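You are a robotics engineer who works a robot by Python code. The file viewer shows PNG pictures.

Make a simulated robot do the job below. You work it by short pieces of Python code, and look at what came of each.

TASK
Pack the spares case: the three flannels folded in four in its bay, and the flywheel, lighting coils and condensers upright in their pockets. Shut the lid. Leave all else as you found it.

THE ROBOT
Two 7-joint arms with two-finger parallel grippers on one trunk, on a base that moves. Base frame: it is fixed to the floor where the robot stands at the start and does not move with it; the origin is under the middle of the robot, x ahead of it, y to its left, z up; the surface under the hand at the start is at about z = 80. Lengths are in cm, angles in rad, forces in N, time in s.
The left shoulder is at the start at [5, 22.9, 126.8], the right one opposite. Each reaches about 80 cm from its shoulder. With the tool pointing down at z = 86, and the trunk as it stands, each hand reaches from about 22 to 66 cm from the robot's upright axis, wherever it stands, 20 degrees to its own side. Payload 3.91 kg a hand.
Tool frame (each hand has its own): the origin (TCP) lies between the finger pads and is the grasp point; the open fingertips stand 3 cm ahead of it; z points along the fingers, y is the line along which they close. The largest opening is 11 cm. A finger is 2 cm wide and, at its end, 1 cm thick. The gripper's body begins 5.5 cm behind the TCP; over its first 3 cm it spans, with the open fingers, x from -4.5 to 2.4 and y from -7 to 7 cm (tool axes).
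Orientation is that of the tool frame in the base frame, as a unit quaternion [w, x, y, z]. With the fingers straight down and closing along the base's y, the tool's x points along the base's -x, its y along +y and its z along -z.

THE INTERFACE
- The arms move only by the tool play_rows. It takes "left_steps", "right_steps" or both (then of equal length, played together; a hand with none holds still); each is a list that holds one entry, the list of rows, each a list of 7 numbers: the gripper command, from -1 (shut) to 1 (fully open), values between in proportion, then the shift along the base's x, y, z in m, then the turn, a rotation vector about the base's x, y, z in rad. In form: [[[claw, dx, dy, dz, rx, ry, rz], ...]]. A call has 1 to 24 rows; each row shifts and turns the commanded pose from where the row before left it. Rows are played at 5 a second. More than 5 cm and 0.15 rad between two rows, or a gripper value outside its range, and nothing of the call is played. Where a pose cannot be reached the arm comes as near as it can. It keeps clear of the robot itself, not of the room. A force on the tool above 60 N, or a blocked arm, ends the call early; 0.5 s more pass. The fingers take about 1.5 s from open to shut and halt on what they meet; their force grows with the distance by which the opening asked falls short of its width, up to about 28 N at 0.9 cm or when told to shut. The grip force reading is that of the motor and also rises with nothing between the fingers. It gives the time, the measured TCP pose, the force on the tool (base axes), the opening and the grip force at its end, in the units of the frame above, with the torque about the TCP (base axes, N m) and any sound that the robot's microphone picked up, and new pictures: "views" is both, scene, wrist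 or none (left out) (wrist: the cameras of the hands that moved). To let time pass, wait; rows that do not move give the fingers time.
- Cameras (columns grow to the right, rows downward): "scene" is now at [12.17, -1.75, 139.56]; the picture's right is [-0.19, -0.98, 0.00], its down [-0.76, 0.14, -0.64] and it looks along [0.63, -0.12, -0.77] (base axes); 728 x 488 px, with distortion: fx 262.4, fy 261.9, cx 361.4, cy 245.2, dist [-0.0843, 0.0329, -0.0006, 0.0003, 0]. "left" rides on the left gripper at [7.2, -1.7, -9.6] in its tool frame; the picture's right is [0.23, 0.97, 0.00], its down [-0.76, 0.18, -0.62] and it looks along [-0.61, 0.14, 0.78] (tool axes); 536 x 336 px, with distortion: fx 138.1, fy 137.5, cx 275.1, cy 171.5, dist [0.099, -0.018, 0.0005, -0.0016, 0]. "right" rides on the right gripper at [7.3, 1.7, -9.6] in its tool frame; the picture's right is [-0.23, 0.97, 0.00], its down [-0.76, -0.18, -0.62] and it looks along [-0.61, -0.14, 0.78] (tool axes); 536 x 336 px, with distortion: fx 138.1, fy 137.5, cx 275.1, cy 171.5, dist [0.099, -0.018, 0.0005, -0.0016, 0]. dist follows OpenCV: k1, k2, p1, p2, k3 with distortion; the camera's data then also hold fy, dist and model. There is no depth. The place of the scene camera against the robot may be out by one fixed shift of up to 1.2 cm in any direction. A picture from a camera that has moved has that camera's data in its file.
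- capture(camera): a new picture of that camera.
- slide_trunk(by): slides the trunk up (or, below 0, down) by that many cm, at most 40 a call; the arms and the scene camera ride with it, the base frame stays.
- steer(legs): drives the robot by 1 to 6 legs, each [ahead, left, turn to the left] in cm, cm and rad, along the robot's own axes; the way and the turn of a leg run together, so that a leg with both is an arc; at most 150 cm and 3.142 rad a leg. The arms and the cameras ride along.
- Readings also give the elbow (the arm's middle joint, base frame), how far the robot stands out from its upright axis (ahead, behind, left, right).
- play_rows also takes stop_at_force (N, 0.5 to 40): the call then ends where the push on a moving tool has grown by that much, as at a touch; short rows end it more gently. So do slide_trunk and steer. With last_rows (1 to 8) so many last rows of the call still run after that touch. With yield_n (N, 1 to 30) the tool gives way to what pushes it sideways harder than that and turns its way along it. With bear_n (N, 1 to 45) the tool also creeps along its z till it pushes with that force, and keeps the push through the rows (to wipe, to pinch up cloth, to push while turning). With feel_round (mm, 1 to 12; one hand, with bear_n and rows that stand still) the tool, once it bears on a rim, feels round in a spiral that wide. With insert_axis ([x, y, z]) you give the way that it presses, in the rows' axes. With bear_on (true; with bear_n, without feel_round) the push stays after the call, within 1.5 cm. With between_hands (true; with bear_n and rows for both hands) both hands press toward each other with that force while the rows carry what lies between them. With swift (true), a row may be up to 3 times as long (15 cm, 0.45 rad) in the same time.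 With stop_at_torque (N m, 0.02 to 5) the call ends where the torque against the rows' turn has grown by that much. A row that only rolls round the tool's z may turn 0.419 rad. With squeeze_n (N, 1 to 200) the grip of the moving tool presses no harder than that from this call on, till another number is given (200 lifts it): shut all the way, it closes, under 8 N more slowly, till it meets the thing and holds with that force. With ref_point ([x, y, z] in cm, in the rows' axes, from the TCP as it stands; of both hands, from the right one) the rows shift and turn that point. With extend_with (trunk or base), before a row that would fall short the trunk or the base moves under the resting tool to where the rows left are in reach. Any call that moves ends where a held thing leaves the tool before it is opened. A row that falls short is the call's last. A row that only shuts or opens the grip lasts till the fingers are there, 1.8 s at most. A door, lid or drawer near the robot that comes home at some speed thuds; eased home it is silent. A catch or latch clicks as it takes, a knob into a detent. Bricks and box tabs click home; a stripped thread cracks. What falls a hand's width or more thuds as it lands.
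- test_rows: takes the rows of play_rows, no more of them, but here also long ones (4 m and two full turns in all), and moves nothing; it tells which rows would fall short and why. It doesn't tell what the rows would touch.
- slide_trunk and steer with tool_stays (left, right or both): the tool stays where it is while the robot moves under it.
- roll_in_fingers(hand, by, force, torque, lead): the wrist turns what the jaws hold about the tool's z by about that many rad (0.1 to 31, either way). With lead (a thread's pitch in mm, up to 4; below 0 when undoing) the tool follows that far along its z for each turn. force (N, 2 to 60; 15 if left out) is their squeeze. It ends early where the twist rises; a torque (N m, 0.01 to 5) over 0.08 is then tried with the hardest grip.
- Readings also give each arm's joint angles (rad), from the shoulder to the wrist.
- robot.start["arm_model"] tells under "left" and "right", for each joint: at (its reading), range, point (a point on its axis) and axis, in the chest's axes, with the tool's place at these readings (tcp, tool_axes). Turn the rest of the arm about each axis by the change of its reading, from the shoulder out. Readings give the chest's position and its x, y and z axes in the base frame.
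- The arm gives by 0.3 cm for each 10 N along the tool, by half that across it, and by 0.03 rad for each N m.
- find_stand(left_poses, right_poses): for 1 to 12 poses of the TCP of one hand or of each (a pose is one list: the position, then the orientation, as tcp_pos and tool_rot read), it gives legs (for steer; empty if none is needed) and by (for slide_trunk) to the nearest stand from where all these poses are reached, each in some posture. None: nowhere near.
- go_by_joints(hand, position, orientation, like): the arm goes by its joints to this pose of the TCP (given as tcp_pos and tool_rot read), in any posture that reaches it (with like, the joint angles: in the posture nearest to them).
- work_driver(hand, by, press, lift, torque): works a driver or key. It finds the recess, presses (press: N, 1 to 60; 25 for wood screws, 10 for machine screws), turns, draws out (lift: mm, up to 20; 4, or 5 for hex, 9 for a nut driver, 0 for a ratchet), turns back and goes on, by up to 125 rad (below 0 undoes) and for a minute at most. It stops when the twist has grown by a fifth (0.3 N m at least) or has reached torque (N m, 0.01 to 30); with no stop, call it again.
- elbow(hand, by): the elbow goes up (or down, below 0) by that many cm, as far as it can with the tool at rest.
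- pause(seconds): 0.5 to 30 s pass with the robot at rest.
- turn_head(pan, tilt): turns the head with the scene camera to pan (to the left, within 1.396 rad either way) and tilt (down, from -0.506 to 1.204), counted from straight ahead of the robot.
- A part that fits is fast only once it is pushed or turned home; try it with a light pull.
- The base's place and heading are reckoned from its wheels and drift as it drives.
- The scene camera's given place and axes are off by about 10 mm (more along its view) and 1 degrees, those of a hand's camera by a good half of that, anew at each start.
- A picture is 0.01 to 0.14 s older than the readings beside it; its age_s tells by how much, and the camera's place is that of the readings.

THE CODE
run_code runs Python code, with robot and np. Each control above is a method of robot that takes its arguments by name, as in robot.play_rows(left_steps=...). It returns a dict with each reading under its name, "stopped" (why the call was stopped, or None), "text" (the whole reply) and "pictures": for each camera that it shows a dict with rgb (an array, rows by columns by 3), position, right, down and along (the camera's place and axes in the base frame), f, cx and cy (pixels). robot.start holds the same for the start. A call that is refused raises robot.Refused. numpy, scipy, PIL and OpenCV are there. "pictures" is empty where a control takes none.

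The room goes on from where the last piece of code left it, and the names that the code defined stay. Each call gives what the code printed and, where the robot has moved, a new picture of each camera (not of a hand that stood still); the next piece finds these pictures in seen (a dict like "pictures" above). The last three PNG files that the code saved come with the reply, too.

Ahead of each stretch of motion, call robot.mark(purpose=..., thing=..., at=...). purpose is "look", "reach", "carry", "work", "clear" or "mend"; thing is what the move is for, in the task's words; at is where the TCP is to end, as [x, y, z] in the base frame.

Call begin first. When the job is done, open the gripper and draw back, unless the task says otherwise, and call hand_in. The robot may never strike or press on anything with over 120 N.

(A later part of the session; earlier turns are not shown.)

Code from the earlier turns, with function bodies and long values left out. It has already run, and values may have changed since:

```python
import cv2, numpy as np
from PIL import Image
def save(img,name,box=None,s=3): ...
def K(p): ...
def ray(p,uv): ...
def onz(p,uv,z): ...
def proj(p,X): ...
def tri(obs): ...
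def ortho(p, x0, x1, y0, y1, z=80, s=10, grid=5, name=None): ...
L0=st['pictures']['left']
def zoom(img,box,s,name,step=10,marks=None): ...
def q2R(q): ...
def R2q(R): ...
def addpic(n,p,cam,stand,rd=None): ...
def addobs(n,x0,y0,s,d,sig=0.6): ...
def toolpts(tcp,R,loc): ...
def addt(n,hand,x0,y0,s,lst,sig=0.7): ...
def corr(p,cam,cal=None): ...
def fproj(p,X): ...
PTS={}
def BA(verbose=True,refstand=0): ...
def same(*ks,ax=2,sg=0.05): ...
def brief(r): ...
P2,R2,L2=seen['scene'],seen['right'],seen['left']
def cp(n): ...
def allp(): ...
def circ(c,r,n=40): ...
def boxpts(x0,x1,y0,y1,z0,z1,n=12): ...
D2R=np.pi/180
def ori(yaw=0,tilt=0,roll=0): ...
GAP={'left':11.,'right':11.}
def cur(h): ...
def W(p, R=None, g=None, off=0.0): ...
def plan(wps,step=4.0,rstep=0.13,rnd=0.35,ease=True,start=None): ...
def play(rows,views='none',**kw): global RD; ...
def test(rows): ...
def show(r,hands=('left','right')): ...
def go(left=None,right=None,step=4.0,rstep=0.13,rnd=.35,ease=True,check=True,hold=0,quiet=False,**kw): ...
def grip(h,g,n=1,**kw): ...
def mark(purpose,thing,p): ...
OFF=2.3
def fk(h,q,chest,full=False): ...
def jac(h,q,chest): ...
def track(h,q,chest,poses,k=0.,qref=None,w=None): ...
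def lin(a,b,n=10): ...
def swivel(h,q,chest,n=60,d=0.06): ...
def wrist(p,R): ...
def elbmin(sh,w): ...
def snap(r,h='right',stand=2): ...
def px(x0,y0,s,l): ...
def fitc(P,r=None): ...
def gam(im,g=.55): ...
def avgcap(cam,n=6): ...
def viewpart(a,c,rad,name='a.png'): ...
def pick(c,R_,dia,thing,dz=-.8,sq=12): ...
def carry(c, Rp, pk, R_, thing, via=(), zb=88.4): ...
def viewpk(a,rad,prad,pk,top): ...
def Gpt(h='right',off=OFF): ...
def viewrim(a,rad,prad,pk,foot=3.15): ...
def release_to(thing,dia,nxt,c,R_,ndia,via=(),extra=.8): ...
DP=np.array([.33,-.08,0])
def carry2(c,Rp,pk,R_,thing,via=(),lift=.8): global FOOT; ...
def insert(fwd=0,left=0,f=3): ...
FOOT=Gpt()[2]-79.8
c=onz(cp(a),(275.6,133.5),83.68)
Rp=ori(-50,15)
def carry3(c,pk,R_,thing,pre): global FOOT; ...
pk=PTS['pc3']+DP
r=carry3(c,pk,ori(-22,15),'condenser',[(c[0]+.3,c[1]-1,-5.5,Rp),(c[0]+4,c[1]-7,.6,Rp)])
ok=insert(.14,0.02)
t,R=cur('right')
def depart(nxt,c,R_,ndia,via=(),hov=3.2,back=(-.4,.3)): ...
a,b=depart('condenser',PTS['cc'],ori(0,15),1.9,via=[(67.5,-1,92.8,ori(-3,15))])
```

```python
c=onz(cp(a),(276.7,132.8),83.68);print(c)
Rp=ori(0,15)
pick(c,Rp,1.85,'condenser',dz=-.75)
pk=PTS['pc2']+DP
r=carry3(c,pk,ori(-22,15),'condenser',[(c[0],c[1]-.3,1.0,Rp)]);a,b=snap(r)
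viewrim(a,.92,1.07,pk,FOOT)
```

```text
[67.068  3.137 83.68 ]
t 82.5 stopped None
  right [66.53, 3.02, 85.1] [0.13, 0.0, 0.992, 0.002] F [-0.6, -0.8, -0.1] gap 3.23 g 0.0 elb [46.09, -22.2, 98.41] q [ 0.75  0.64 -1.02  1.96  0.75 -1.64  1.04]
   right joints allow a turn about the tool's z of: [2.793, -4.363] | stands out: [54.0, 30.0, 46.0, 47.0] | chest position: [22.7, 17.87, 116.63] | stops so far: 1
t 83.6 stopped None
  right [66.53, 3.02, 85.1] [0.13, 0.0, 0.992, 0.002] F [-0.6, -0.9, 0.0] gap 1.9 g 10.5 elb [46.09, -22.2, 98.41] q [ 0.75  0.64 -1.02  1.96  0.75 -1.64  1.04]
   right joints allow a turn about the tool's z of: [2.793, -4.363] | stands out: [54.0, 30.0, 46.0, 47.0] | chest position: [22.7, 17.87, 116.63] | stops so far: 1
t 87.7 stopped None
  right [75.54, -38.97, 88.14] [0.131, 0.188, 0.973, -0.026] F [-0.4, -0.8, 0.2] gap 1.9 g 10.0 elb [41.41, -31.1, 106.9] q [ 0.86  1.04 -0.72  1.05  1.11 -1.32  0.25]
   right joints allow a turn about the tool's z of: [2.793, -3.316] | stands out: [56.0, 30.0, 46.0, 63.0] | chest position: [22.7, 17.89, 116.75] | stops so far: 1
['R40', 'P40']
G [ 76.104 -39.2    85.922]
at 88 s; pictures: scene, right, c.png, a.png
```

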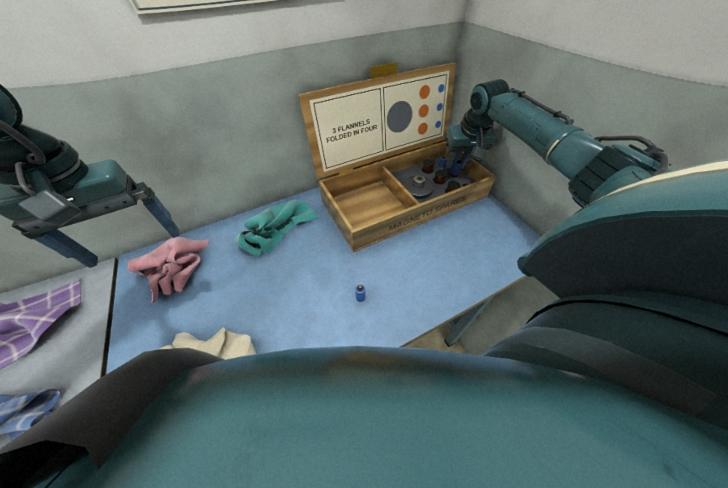

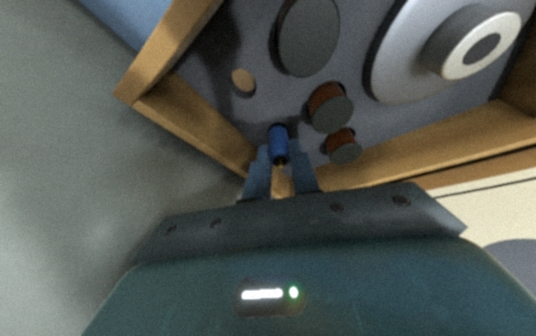

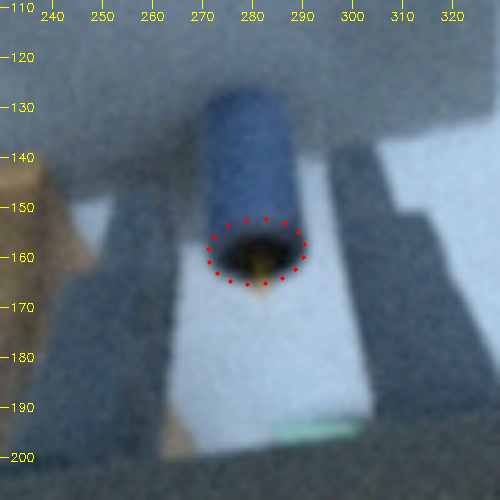

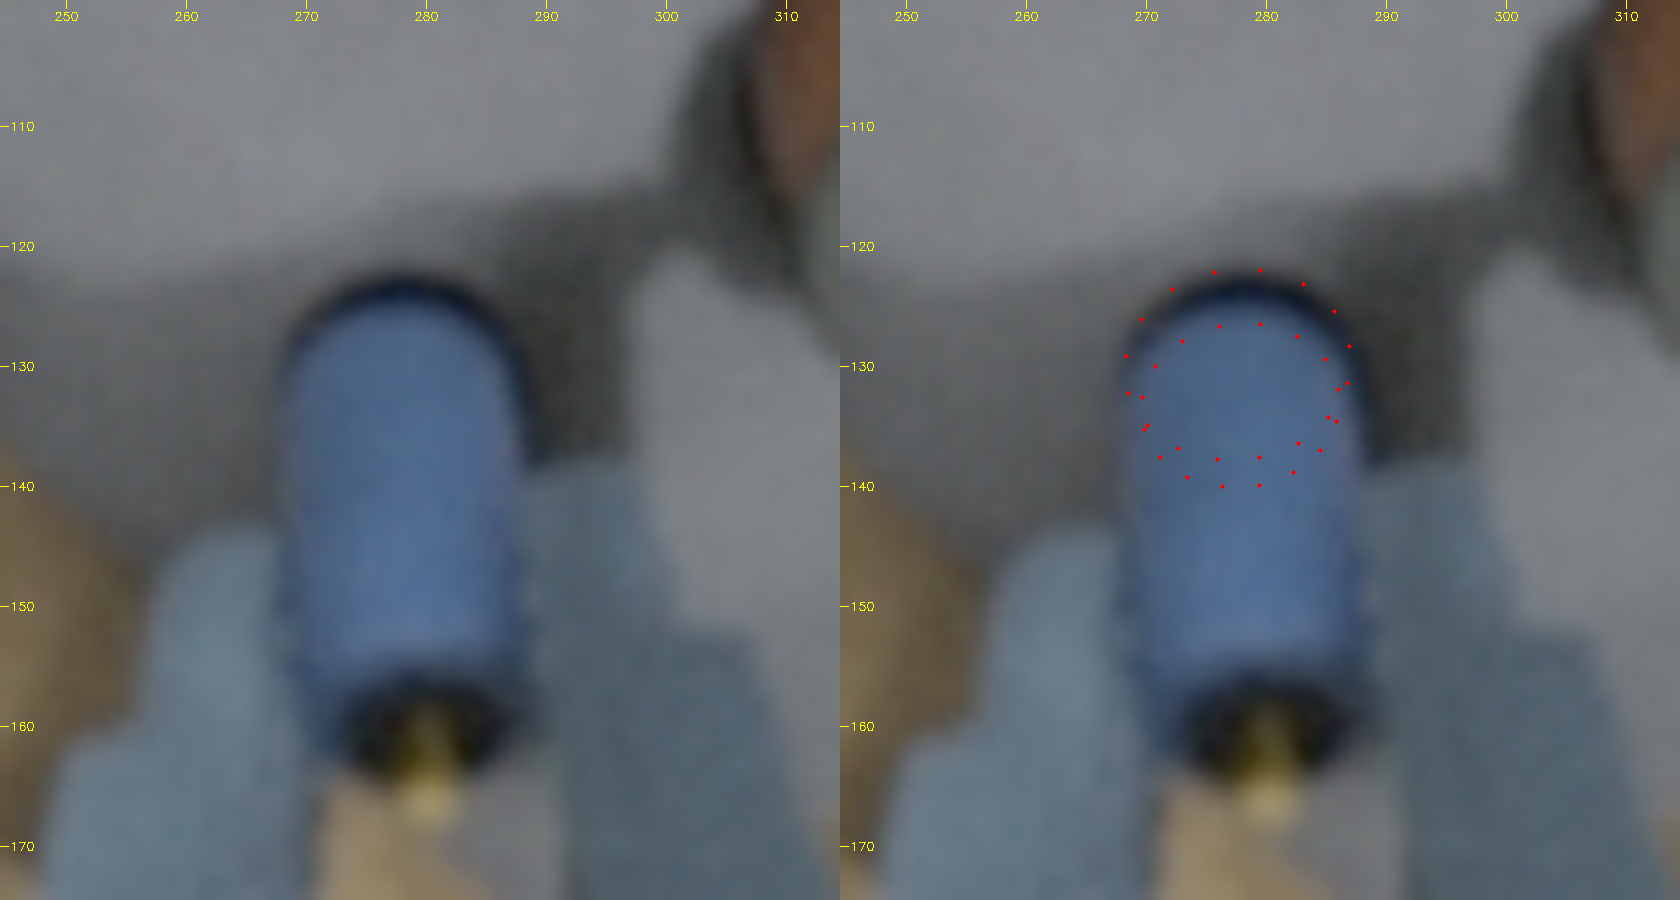

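```python
ok=insert(.14,0.02)
assert ok
t,R=cur('right');mark('clear','condenser',t+[0,0,6]);grip('right',2.6)
a,b=depart('condenser',PTS['ca'],ori(-25,15),1.9,via=[(60,-6,92.5,ori(-25,15))])
box=viewpart(a,PTS['ca'],.93)
```

```text
t 89.9 stopped stopped in row 8 (right hand): the force on the tool changed by as much as was asked; the commanded pose now lies on the row's line, as far along as the tool got
  right [75.68, -39.02, 85.86] [0.131, 0.188, 0.973, -0.025] F [-1.1, -0.6, 0.7] gap 1.9 g 10.5 elb [41.7, -30.6, 106.1] q [ 0.84  1.01 -0.72  1.    1.1  -1.27  0.23]
   right joints allow a turn about the tool's z of: [3.665, -3.142] | stands out: [56.0, 30.0, 46.0, 63.0] | chest position: [22.69, 17.9, 116.74] | stops so far: 1 | stopped in row 8 (right hand): the force on the tool changed by as much as was asked; the commanded pose now lies on the row's line, as far along as the tool got
G [ 76.245 -39.245  83.642] foot 80.56414393496658 [0.13, -0.13, 0.04]
t 90.6 stopped None
  right [75.68, -39.02, 85.86] [0.128, 0.189, 0.973, -0.025] F [-0.7, -0.6, 0.1] gap 2.6 g 0.1 elb [41.91, -30.5, 106.1] q [ 0.84  1.01 -0.72  1.    1.1  -1.28  0.23]
   right joints allow a turn about the tool's z of: [3.665, -3.142] | stands out: [56.0, 30.0, 46.0, 63.0] | chest position: [22.69, 17.89, 116.74] | stops so far: 1
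t 94.2 stopped None
  right [55.03, 2.73, 89.13] [0.128, 0.213, 0.968, -0.03] F [-0.7, -0.7, 0.4] gap 4.21 g 0.0 elb [47.4, -24.69, 103.19] q [ 0.95  0.75 -1.33  2.37  0.86 -1.84  1.9 ]
   right joints allow a turn about the tool's z of: [1.222, -5.411] | stands out: [54.0, 30.0, 46.0, 49.0] | chest position: [22.67, 17.88, 116.83] | stops so far: 1
['R42', 'P42']
box (np.int64(217), np.int64(72), np.int64(337), np.int64(192))
at 94 s; pictures: scene, right, b.png, a.png
```

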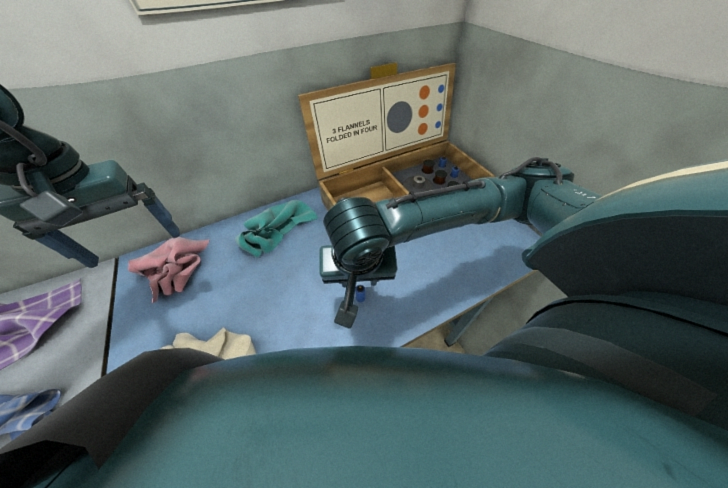

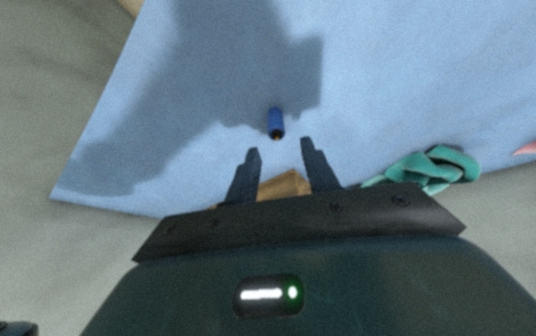

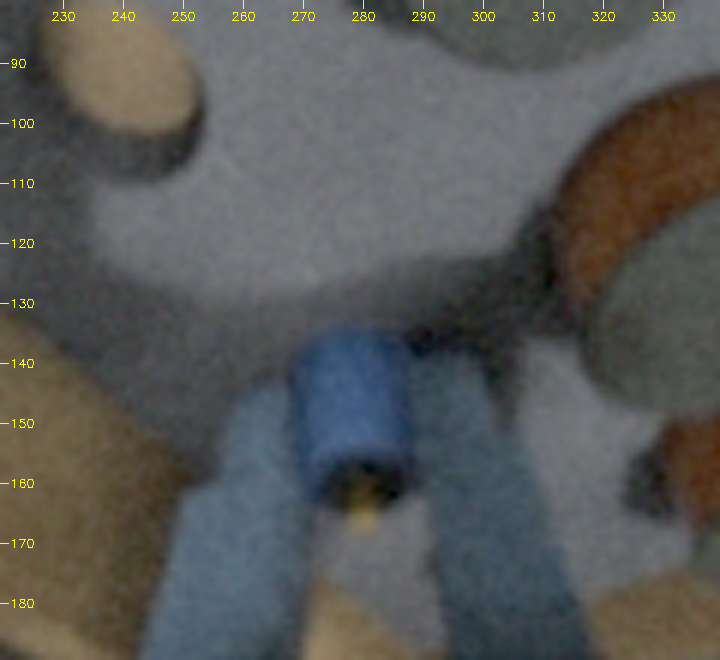

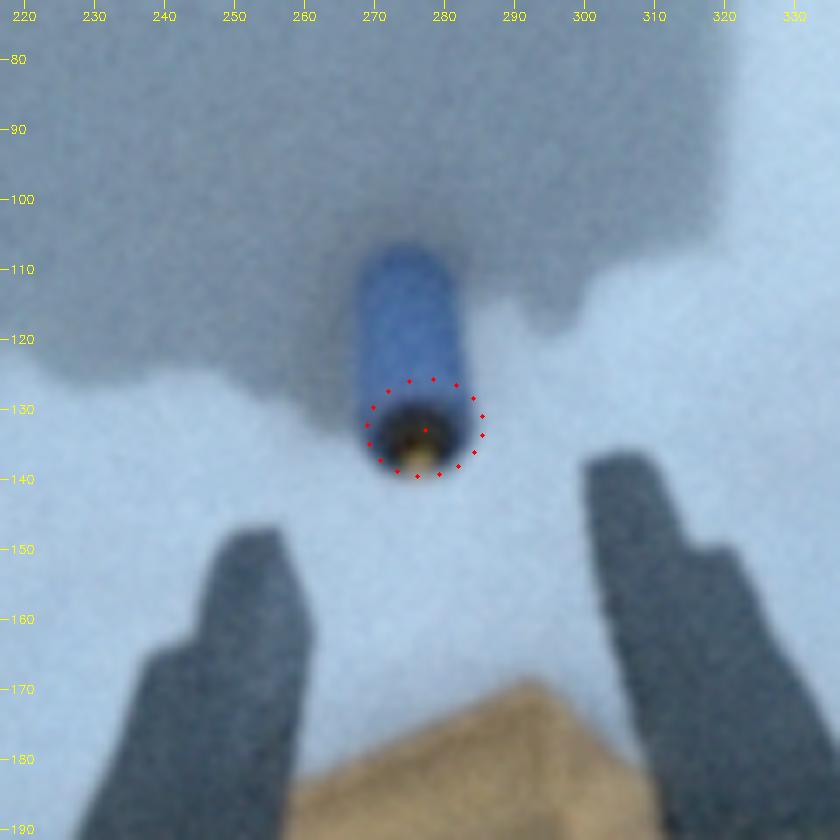

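```python
c=onz(cp(a),(275.9,133.3),83.68);print(c)
Rp=ori(-25,15)
pick(c,Rp,1.85,'condenser',dz=-.75)
FOOT=Gpt()[2]-79.8;zc=88.4+FOOT;pk=np.array([70.68,-39.13,82.25]);R_=ori(-20,15)
mark('carry','condenser',W([pk[0],pk[1],80.7+FOOT],R_,None,OFF)[0])
r=go(right=[W([c[0]+1,c[1]-1.5,zc-4],Rp,None,OFF),W([60,-8,zc+.6],Rp,None,OFF),W([pk[0],pk[1],zc-.6],R_,None,OFF)],step=3.8,views='both',hold=1);a,b=snap(r)
viewpk(a,.92,1.07,pk,.8);print(Gpt())
```

```text
[55.487  2.264 83.68 ]
t 95.4 stopped None
  right [54.93, 2.48, 85.1] [0.128, 0.214, 0.968, -0.026] F [-0.5, -0.5, -0.2] gap 3.09 g 0.0 elb [45.9, -25.2, 101.81] q [ 0.87  0.77 -1.39  2.32  0.73 -1.74  1.88]
   right joints allow a turn about the tool's z of: [1.571, -5.585] | stands out: [54.0, 30.0, 46.0, 50.0] | chest position: [22.67, 17.89, 116.83] | stops so far: 1
t 96.6 stopped None
  right [54.92, 2.49, 85.09] [0.128, 0.214, 0.968, -0.026] F [-0.5, -0.5, -0.1] gap 1.9 g 10.4 elb [45.9, -25.2, 101.81] q [ 0.87  0.77 -1.39  2.32  0.73 -1.74  1.88]
   right joints allow a turn about the tool's z of: [1.571, -5.585] | stands out: [54.0, 30.0, 46.0, 50.0] | chest position: [22.67, 17.89, 116.83] | stops so far: 1
t 99.9 stopped None
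  right [70.12, -38.95, 93.06] [0.128, 0.174, 0.976, -0.023] F [-0.7, -0.8, -0.2] gap 1.9 g 9.8 elb [35.62, -34.79, 113.19] q [ 1.03  1.35 -1.07  1.36  1.37 -1.27  0.35]
   right joints allow a turn about the tool's z of: [2.618, -3.316] | stands out: [54.0, 30.0, 46.0, 63.0] | chest position: [22.71, 17.89, 116.77] | stops so far: 1
['R44', 'P44']
[ 70.676 -39.156  90.838]
at 100 s; pictures: scene, right, c.png, a.png
```

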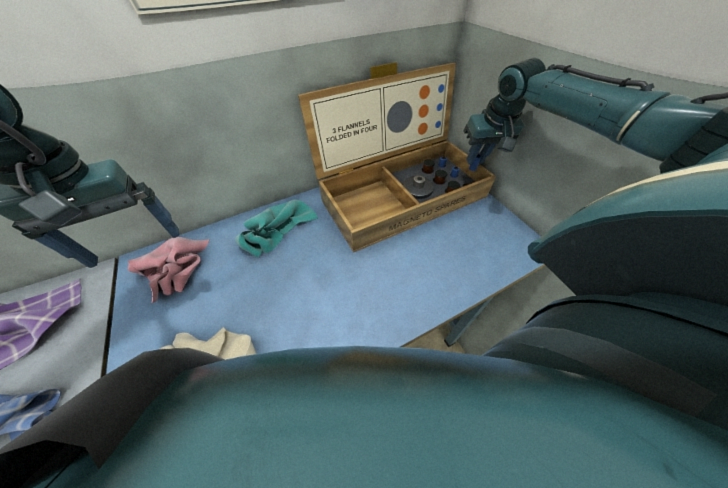

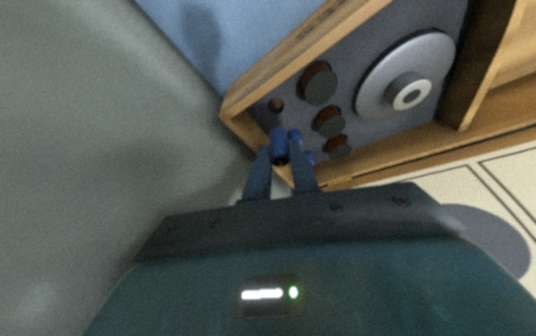

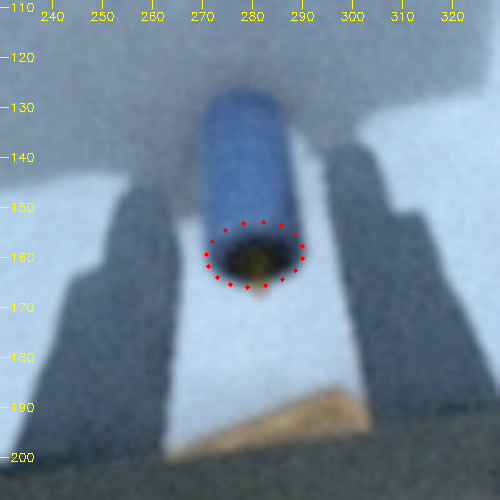

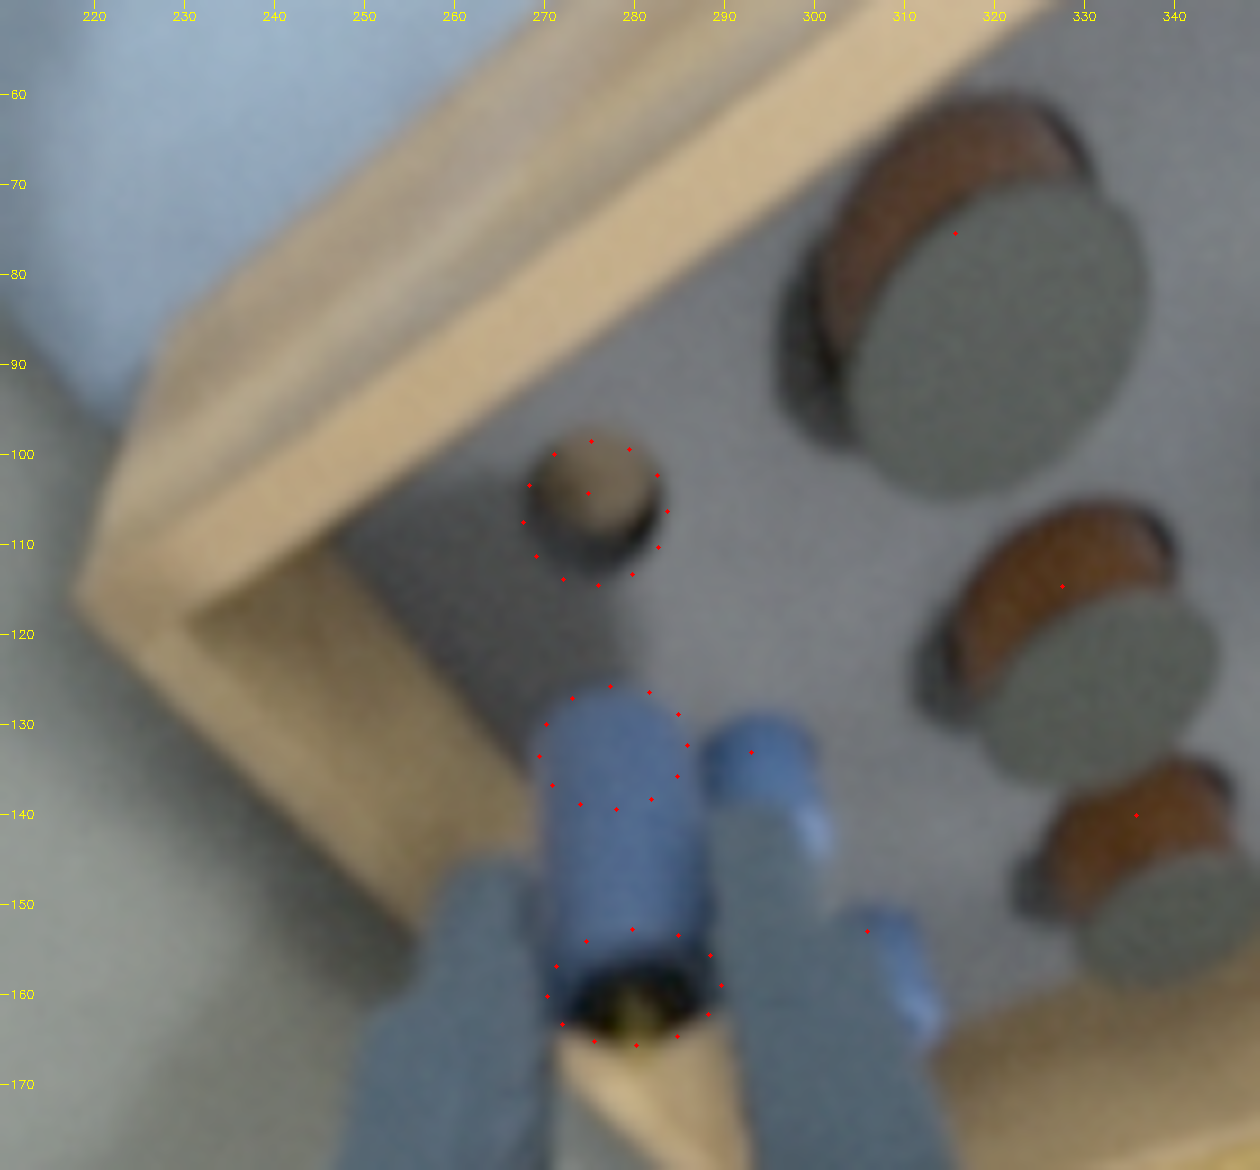

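```python
e=onz(cp(a),(275.7,105.3),82.25);print(e)
pk=e+np.array([.1,-.03,0])
go(right=[W([pk[0]-.05,pk[1],82.25+.5+FOOT],R_,None,OFF)],step=2.2,hold=1);G=Gpt();print(G)
d=pk-G;x=np.array([np.cos(-20*D2R),np.sin(-20*D2R)]);y=np.array([-x[1],x[0]])
ok=insert(d[:2]@x,d[:2]@y);print(ok)
```

```text
[ 70.508 -39.002  82.25 ]
t 101.4 stopped None
  right [69.98, -38.87, 87.99] [0.129, 0.171, 0.977, -0.023] F [-0.5, -0.8, -0.6] gap 1.9 g 10.2 elb [35.9, -34.61, 111.91] q [ 0.94  1.32 -1.1   1.32  1.37 -1.14  0.35]
   right joints allow a turn about the tool's z of: [2.618, -3.316] | stands out: [54.0, 30.0, 46.0, 63.0] | chest position: [22.7, 17.89, 116.77] | stops so far: 1
[ 70.541 -39.075  85.769]
t 103.5 stopped stopped in row 8 (right hand): the force on the tool changed by as much as was asked; the commanded pose now lies on the row's line, as far along as the tool got
  right [70.07, -38.82, 85.85] [0.129, 0.171, 0.977, -0.023] F [-0.8, -0.4, 0.7] gap 1.9 g 9.8 elb [36.3, -34.3, 111.07] q [ 0.9   1.29 -1.11  1.29  1.36 -1.1   0.35]
   right joints allow a turn about the tool's z of: [2.618, -3.316] | stands out: [54.0, 30.0, 46.0, 63.0] | chest position: [22.7, 17.89, 116.77] | stops so far: 1 | stopped in row 8 (right hand): the force on the tool changed by as much as was asked; the commanded pose now lies on the row's line, as far along as the tool got
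G [ 70.631 -39.025  83.629] foot 80.56042240839275 [0.1, -0.09, 0.02]
True
at 103 s; pictures: scene, right, b.png
```

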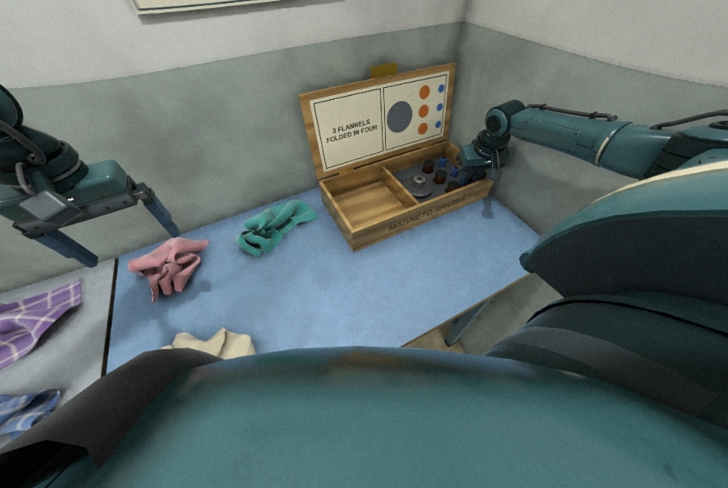

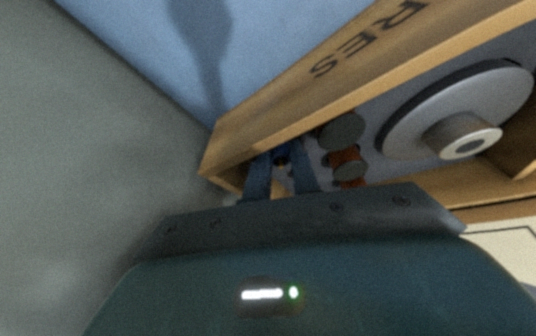

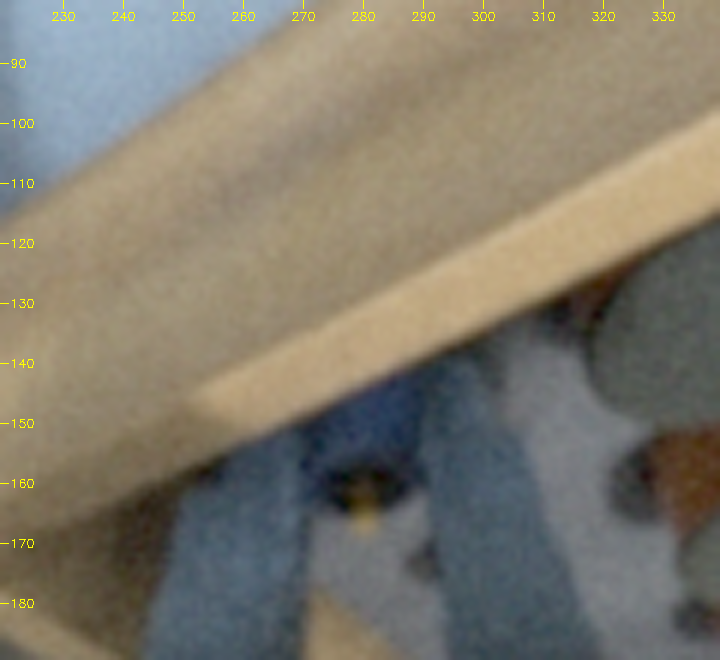

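```python
Lc=avgcap('left',8);Sc=avgcap('scene',8)
ZT=79.8
A=ortho(cp('L2'),48,72,20,52,81,30,5);B=ortho(cp('P1'),48,72,20,52,81,30,5)
Image.fromarray(np.hstack([A,B])).save('a.png')
A=ortho(corr(Lc,'left'),70,96,-2,52,81,26,5);B=ortho(corr(Sc,'scene'),70,96,-2,52,81,26,5)
Image.fromarray(np.vstack([A,B])).save('b.png')
zoom(L2['rgb'],(270,0,440,110),8,'c.png',20);
```

```text
at 103 s; pictures: a.png, b.png, c.png
```

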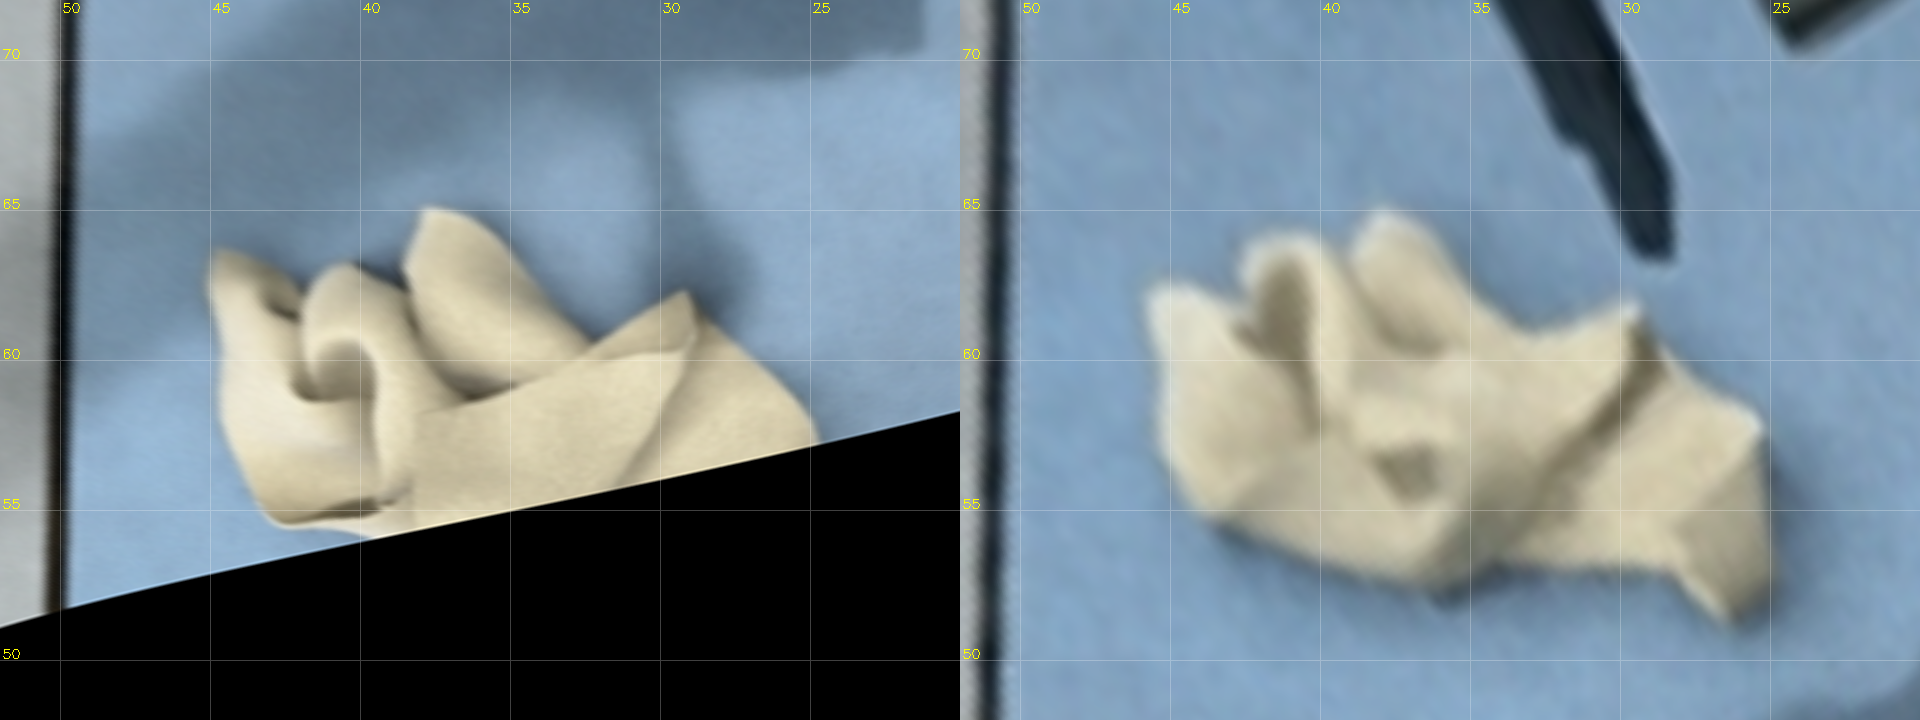

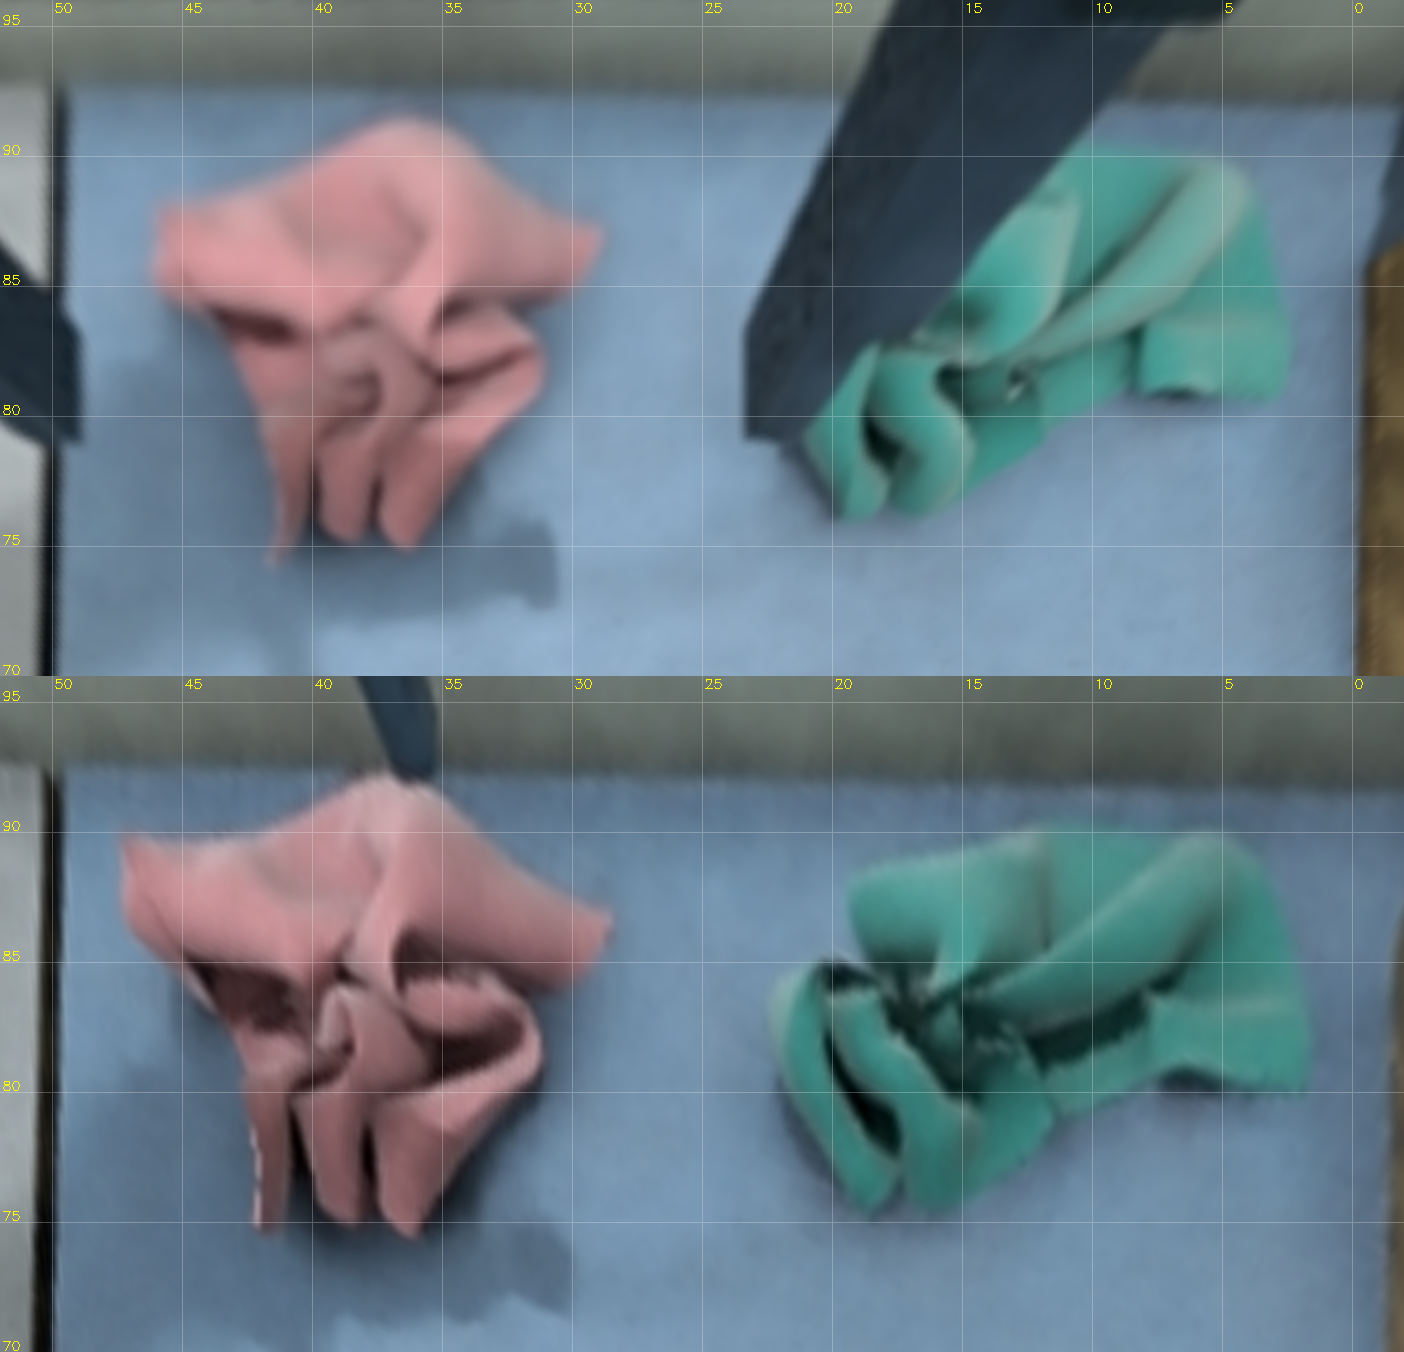

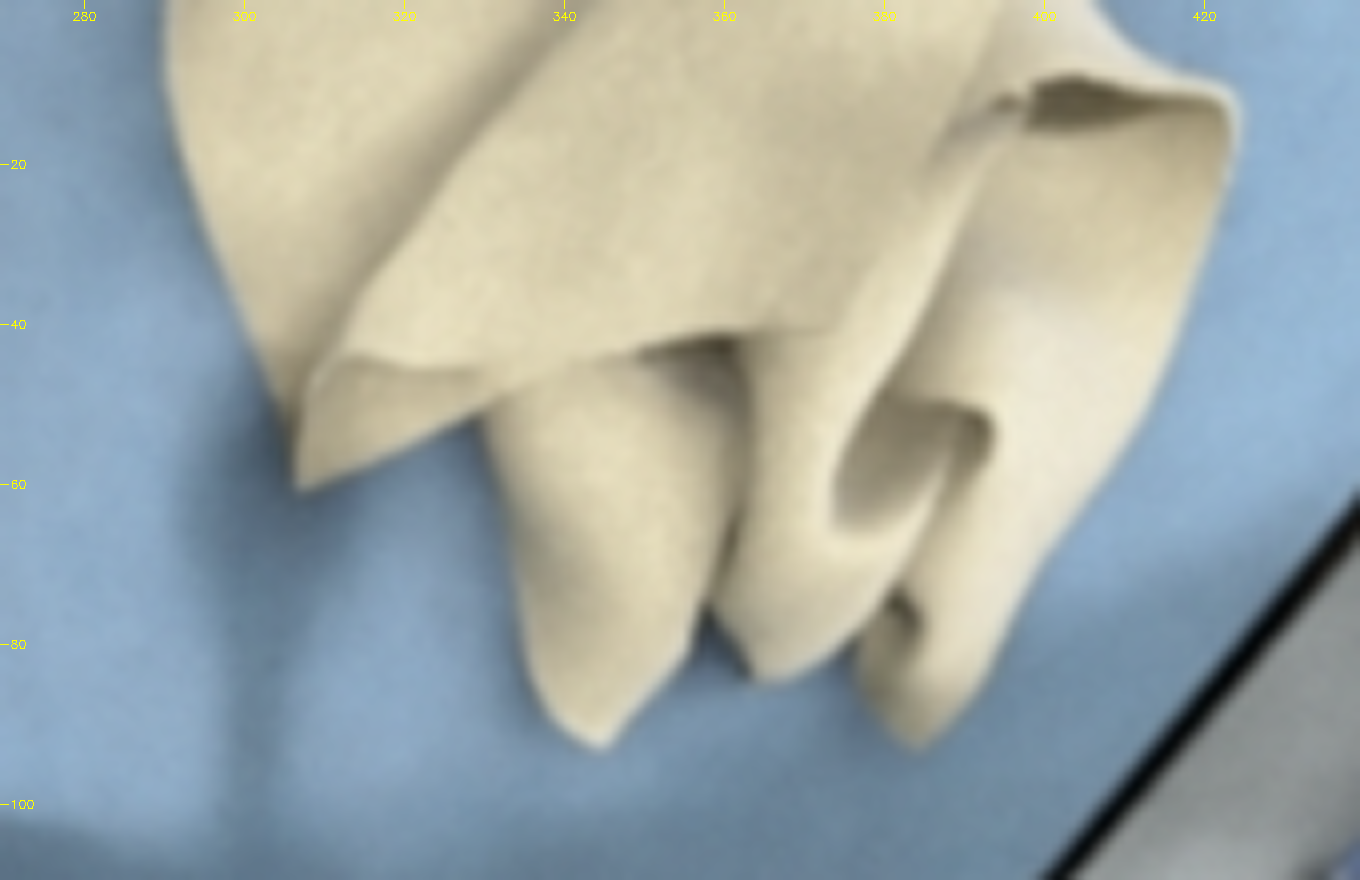

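```python
t,R=cur('right');mark('clear','condenser',[66,-8,97]);grip('right',2.6)
r=go(right=[W(t+[0,.3,6.6],R,2.6),W([66,-8,97],ori(20,10),4.0)],step=4.0)
mark('reach','flannel',[59,-6,97])
r=robot.turn_head(pan=0.05,tilt=0.95)
r=robot.steer(legs=[[-7,2,0]]);RD=r;show(r)
def caps(n=5): return {c:corr(avgcap(c,n),c) for c in('scene','left','right')}
C=caps()
A=ortho(C['left'],46,70,20,50,81,30,5);B=ortho(C['scene'],46,70,20,50,81,30,5)
Image.fromarray(np.hstack([A,B])).save('a.png')
zoom(C['left']['rgb'],(180,0,400,170),7,'b.png',20);
```

```text
t 104.0 stopped None
  right [70.07, -38.81, 85.84] [0.129, 0.171, 0.977, -0.023] F [-0.8, -0.7, 0.2] gap 2.6 g 0.0 elb [36.3, -34.3, 111.07] q [ 0.9   1.29 -1.11  1.29  1.36 -1.1   0.35]
   right joints allow a turn about the tool's z of: [2.618, -3.316] | stands out: [54.0, 30.0, 46.0, 63.0] | chest position: [22.71, 17.89, 116.77] | stops so far: 1
t 106.7 stopped None
  right [65.97, -8.0, 97.03] [0.085, -0.172, 0.981, 0.014] F [-0.6, -0.9, 0.1] gap 3.91 g 0.1 elb [43.2, -31.17, 110.41] q [ 1.12  1.06 -1.07  2.04  1.33 -1.61  0.55]
   right joints allow a turn about the tool's z of: [2.443, -3.491] | stands out: [54.0, 30.0, 46.0, 56.0] | chest position: [22.7, 17.88, 116.76] | stops so far: 1
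t 109.4 stopped None
  left [64.77, 35.82, 101.26] [0.003, -0.004, 1.0, 0.001] F [0.2, -0.1, 0.5] gap 11.0 g 0.2 elb [46.89, 59.42, 114.69] q [ 1.48  0.63 -1.33  1.63 -1.64  1.76 -2.14]
  right [58.94, -6.06, 97.04] [0.086, -0.171, 0.981, 0.014] F [-0.7, -0.8, -0.3] gap 3.91 g 0.0 elb [36.1, -29.19, 110.4] q [ 1.12  1.06 -1.07  2.04  1.33 -1.61  0.55]
   stands out: [54.0, 30.0, 46.0, 56.0] | chest position: [15.65, 19.87, 116.75] | stops so far: 1
at 109 s; pictures: scene, right, left, a.png, b.png
```

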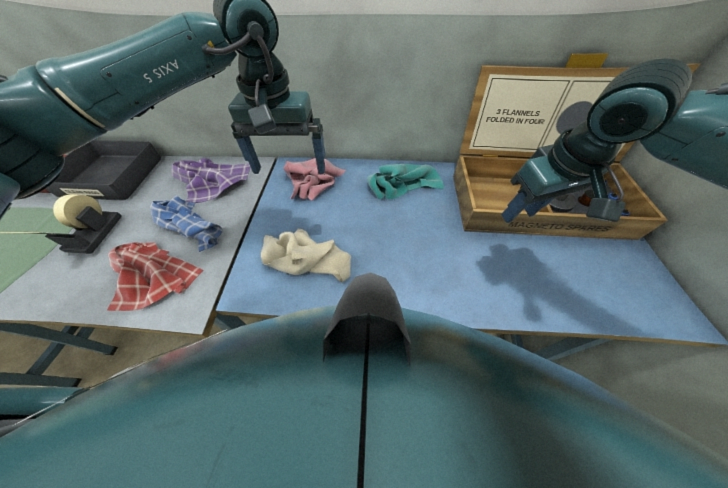

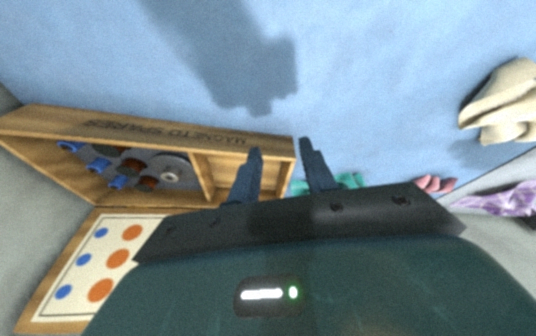

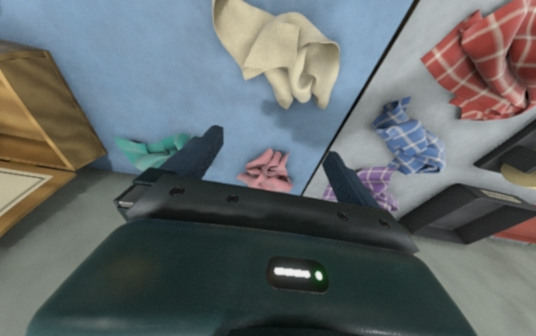

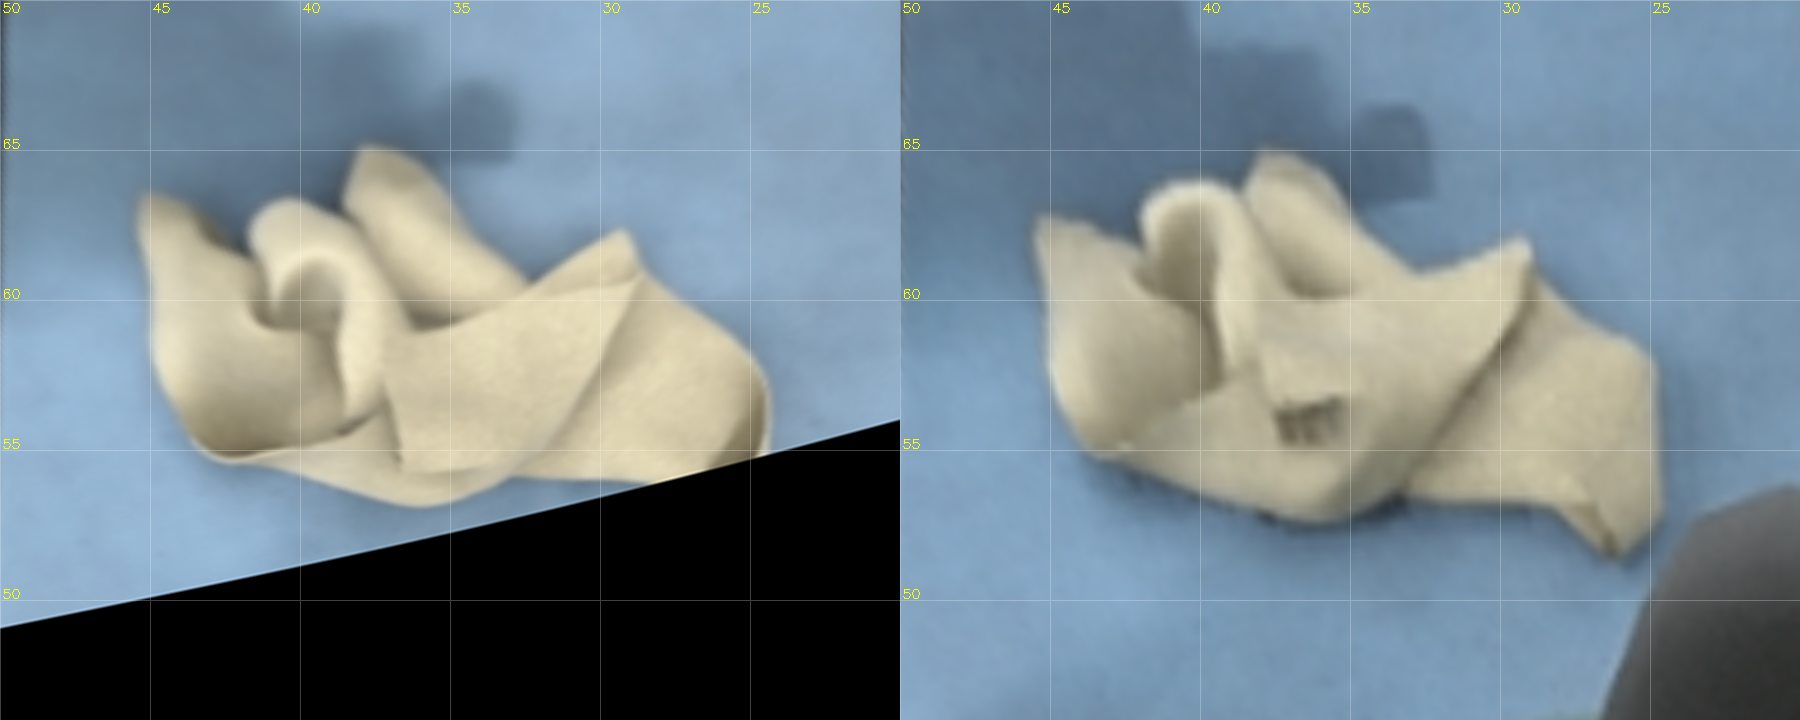

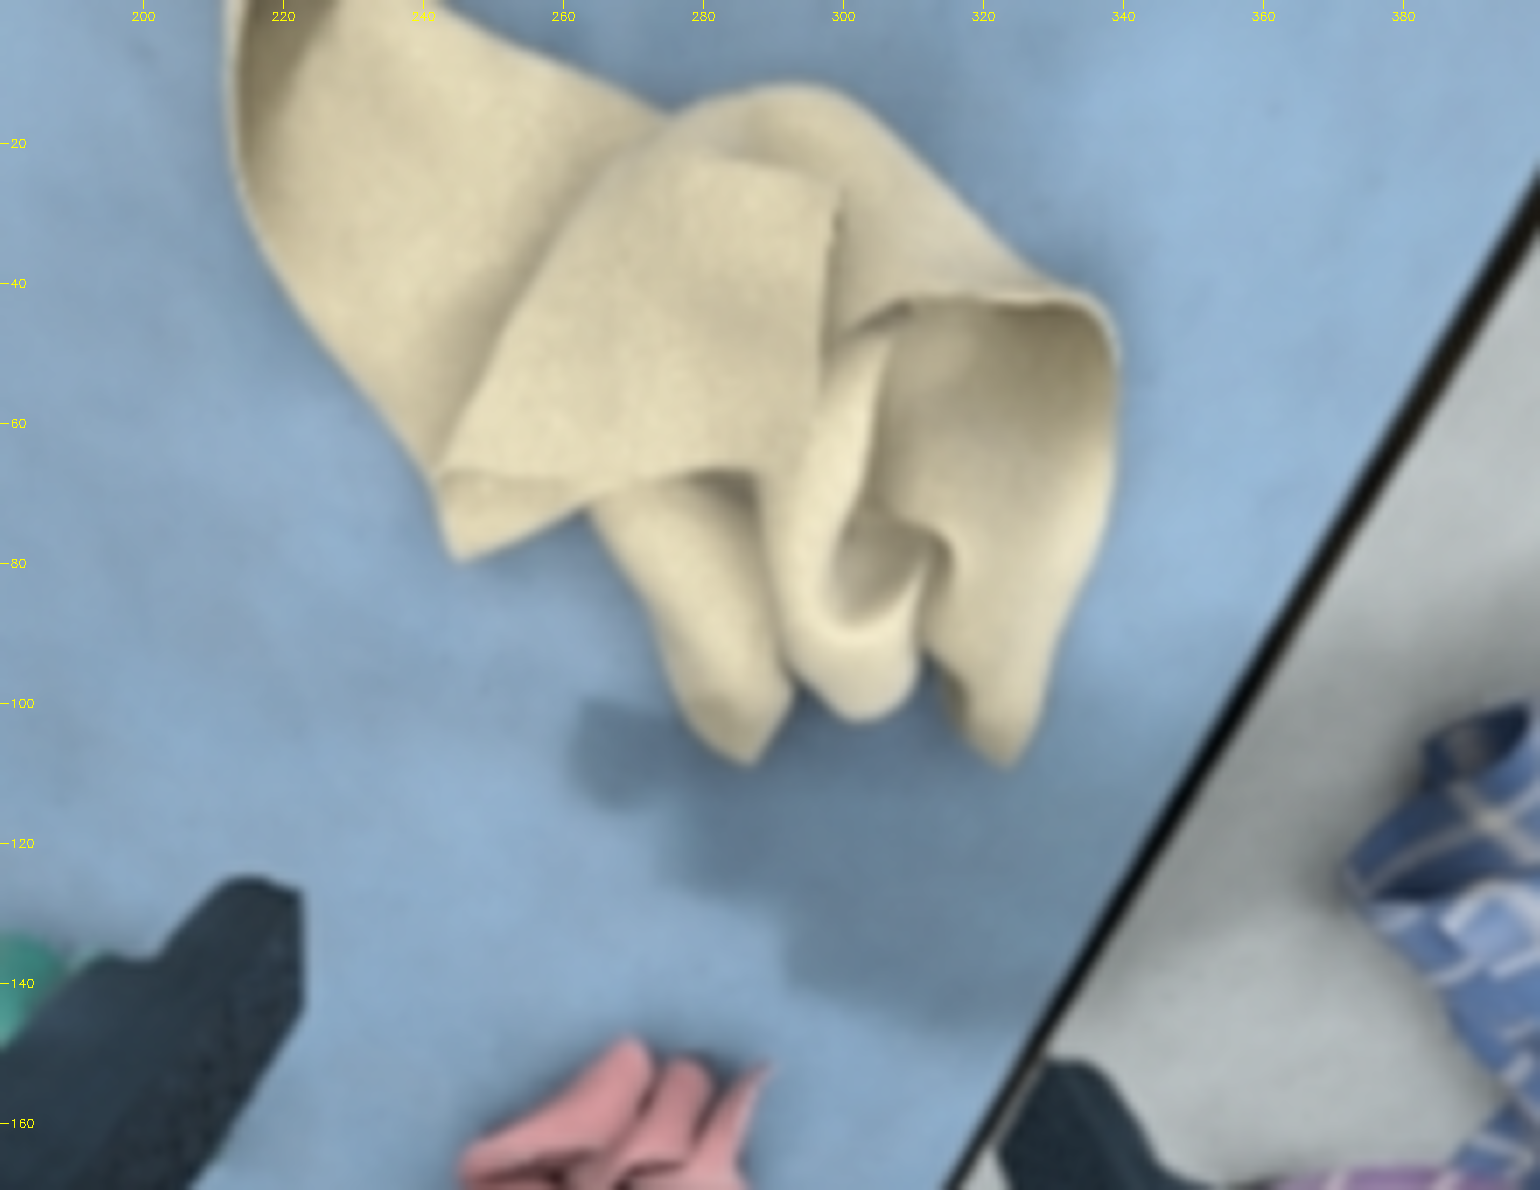

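```python
def enh(im,lo=None,hi=None,sharp=1.0):
    f=im.astype('f4');b=cv2.GaussianBlur(f,(0,0),2.0);f=f+sharp*(f-b)
    return np.clip(f,0,255).astype('u1')
zoom(enh(C['right']['rgb']),(440,40,536,160),9,'a.png',10);zoom(enh(C['scene']['rgb']),(250,215,365,295),12,'b.png',10)
zoom(enh(L0['rgb']),(295,115,395,190),12,'c.png',10);
```

```text
at 109 s; pictures: a.png, b.png, c.png
```

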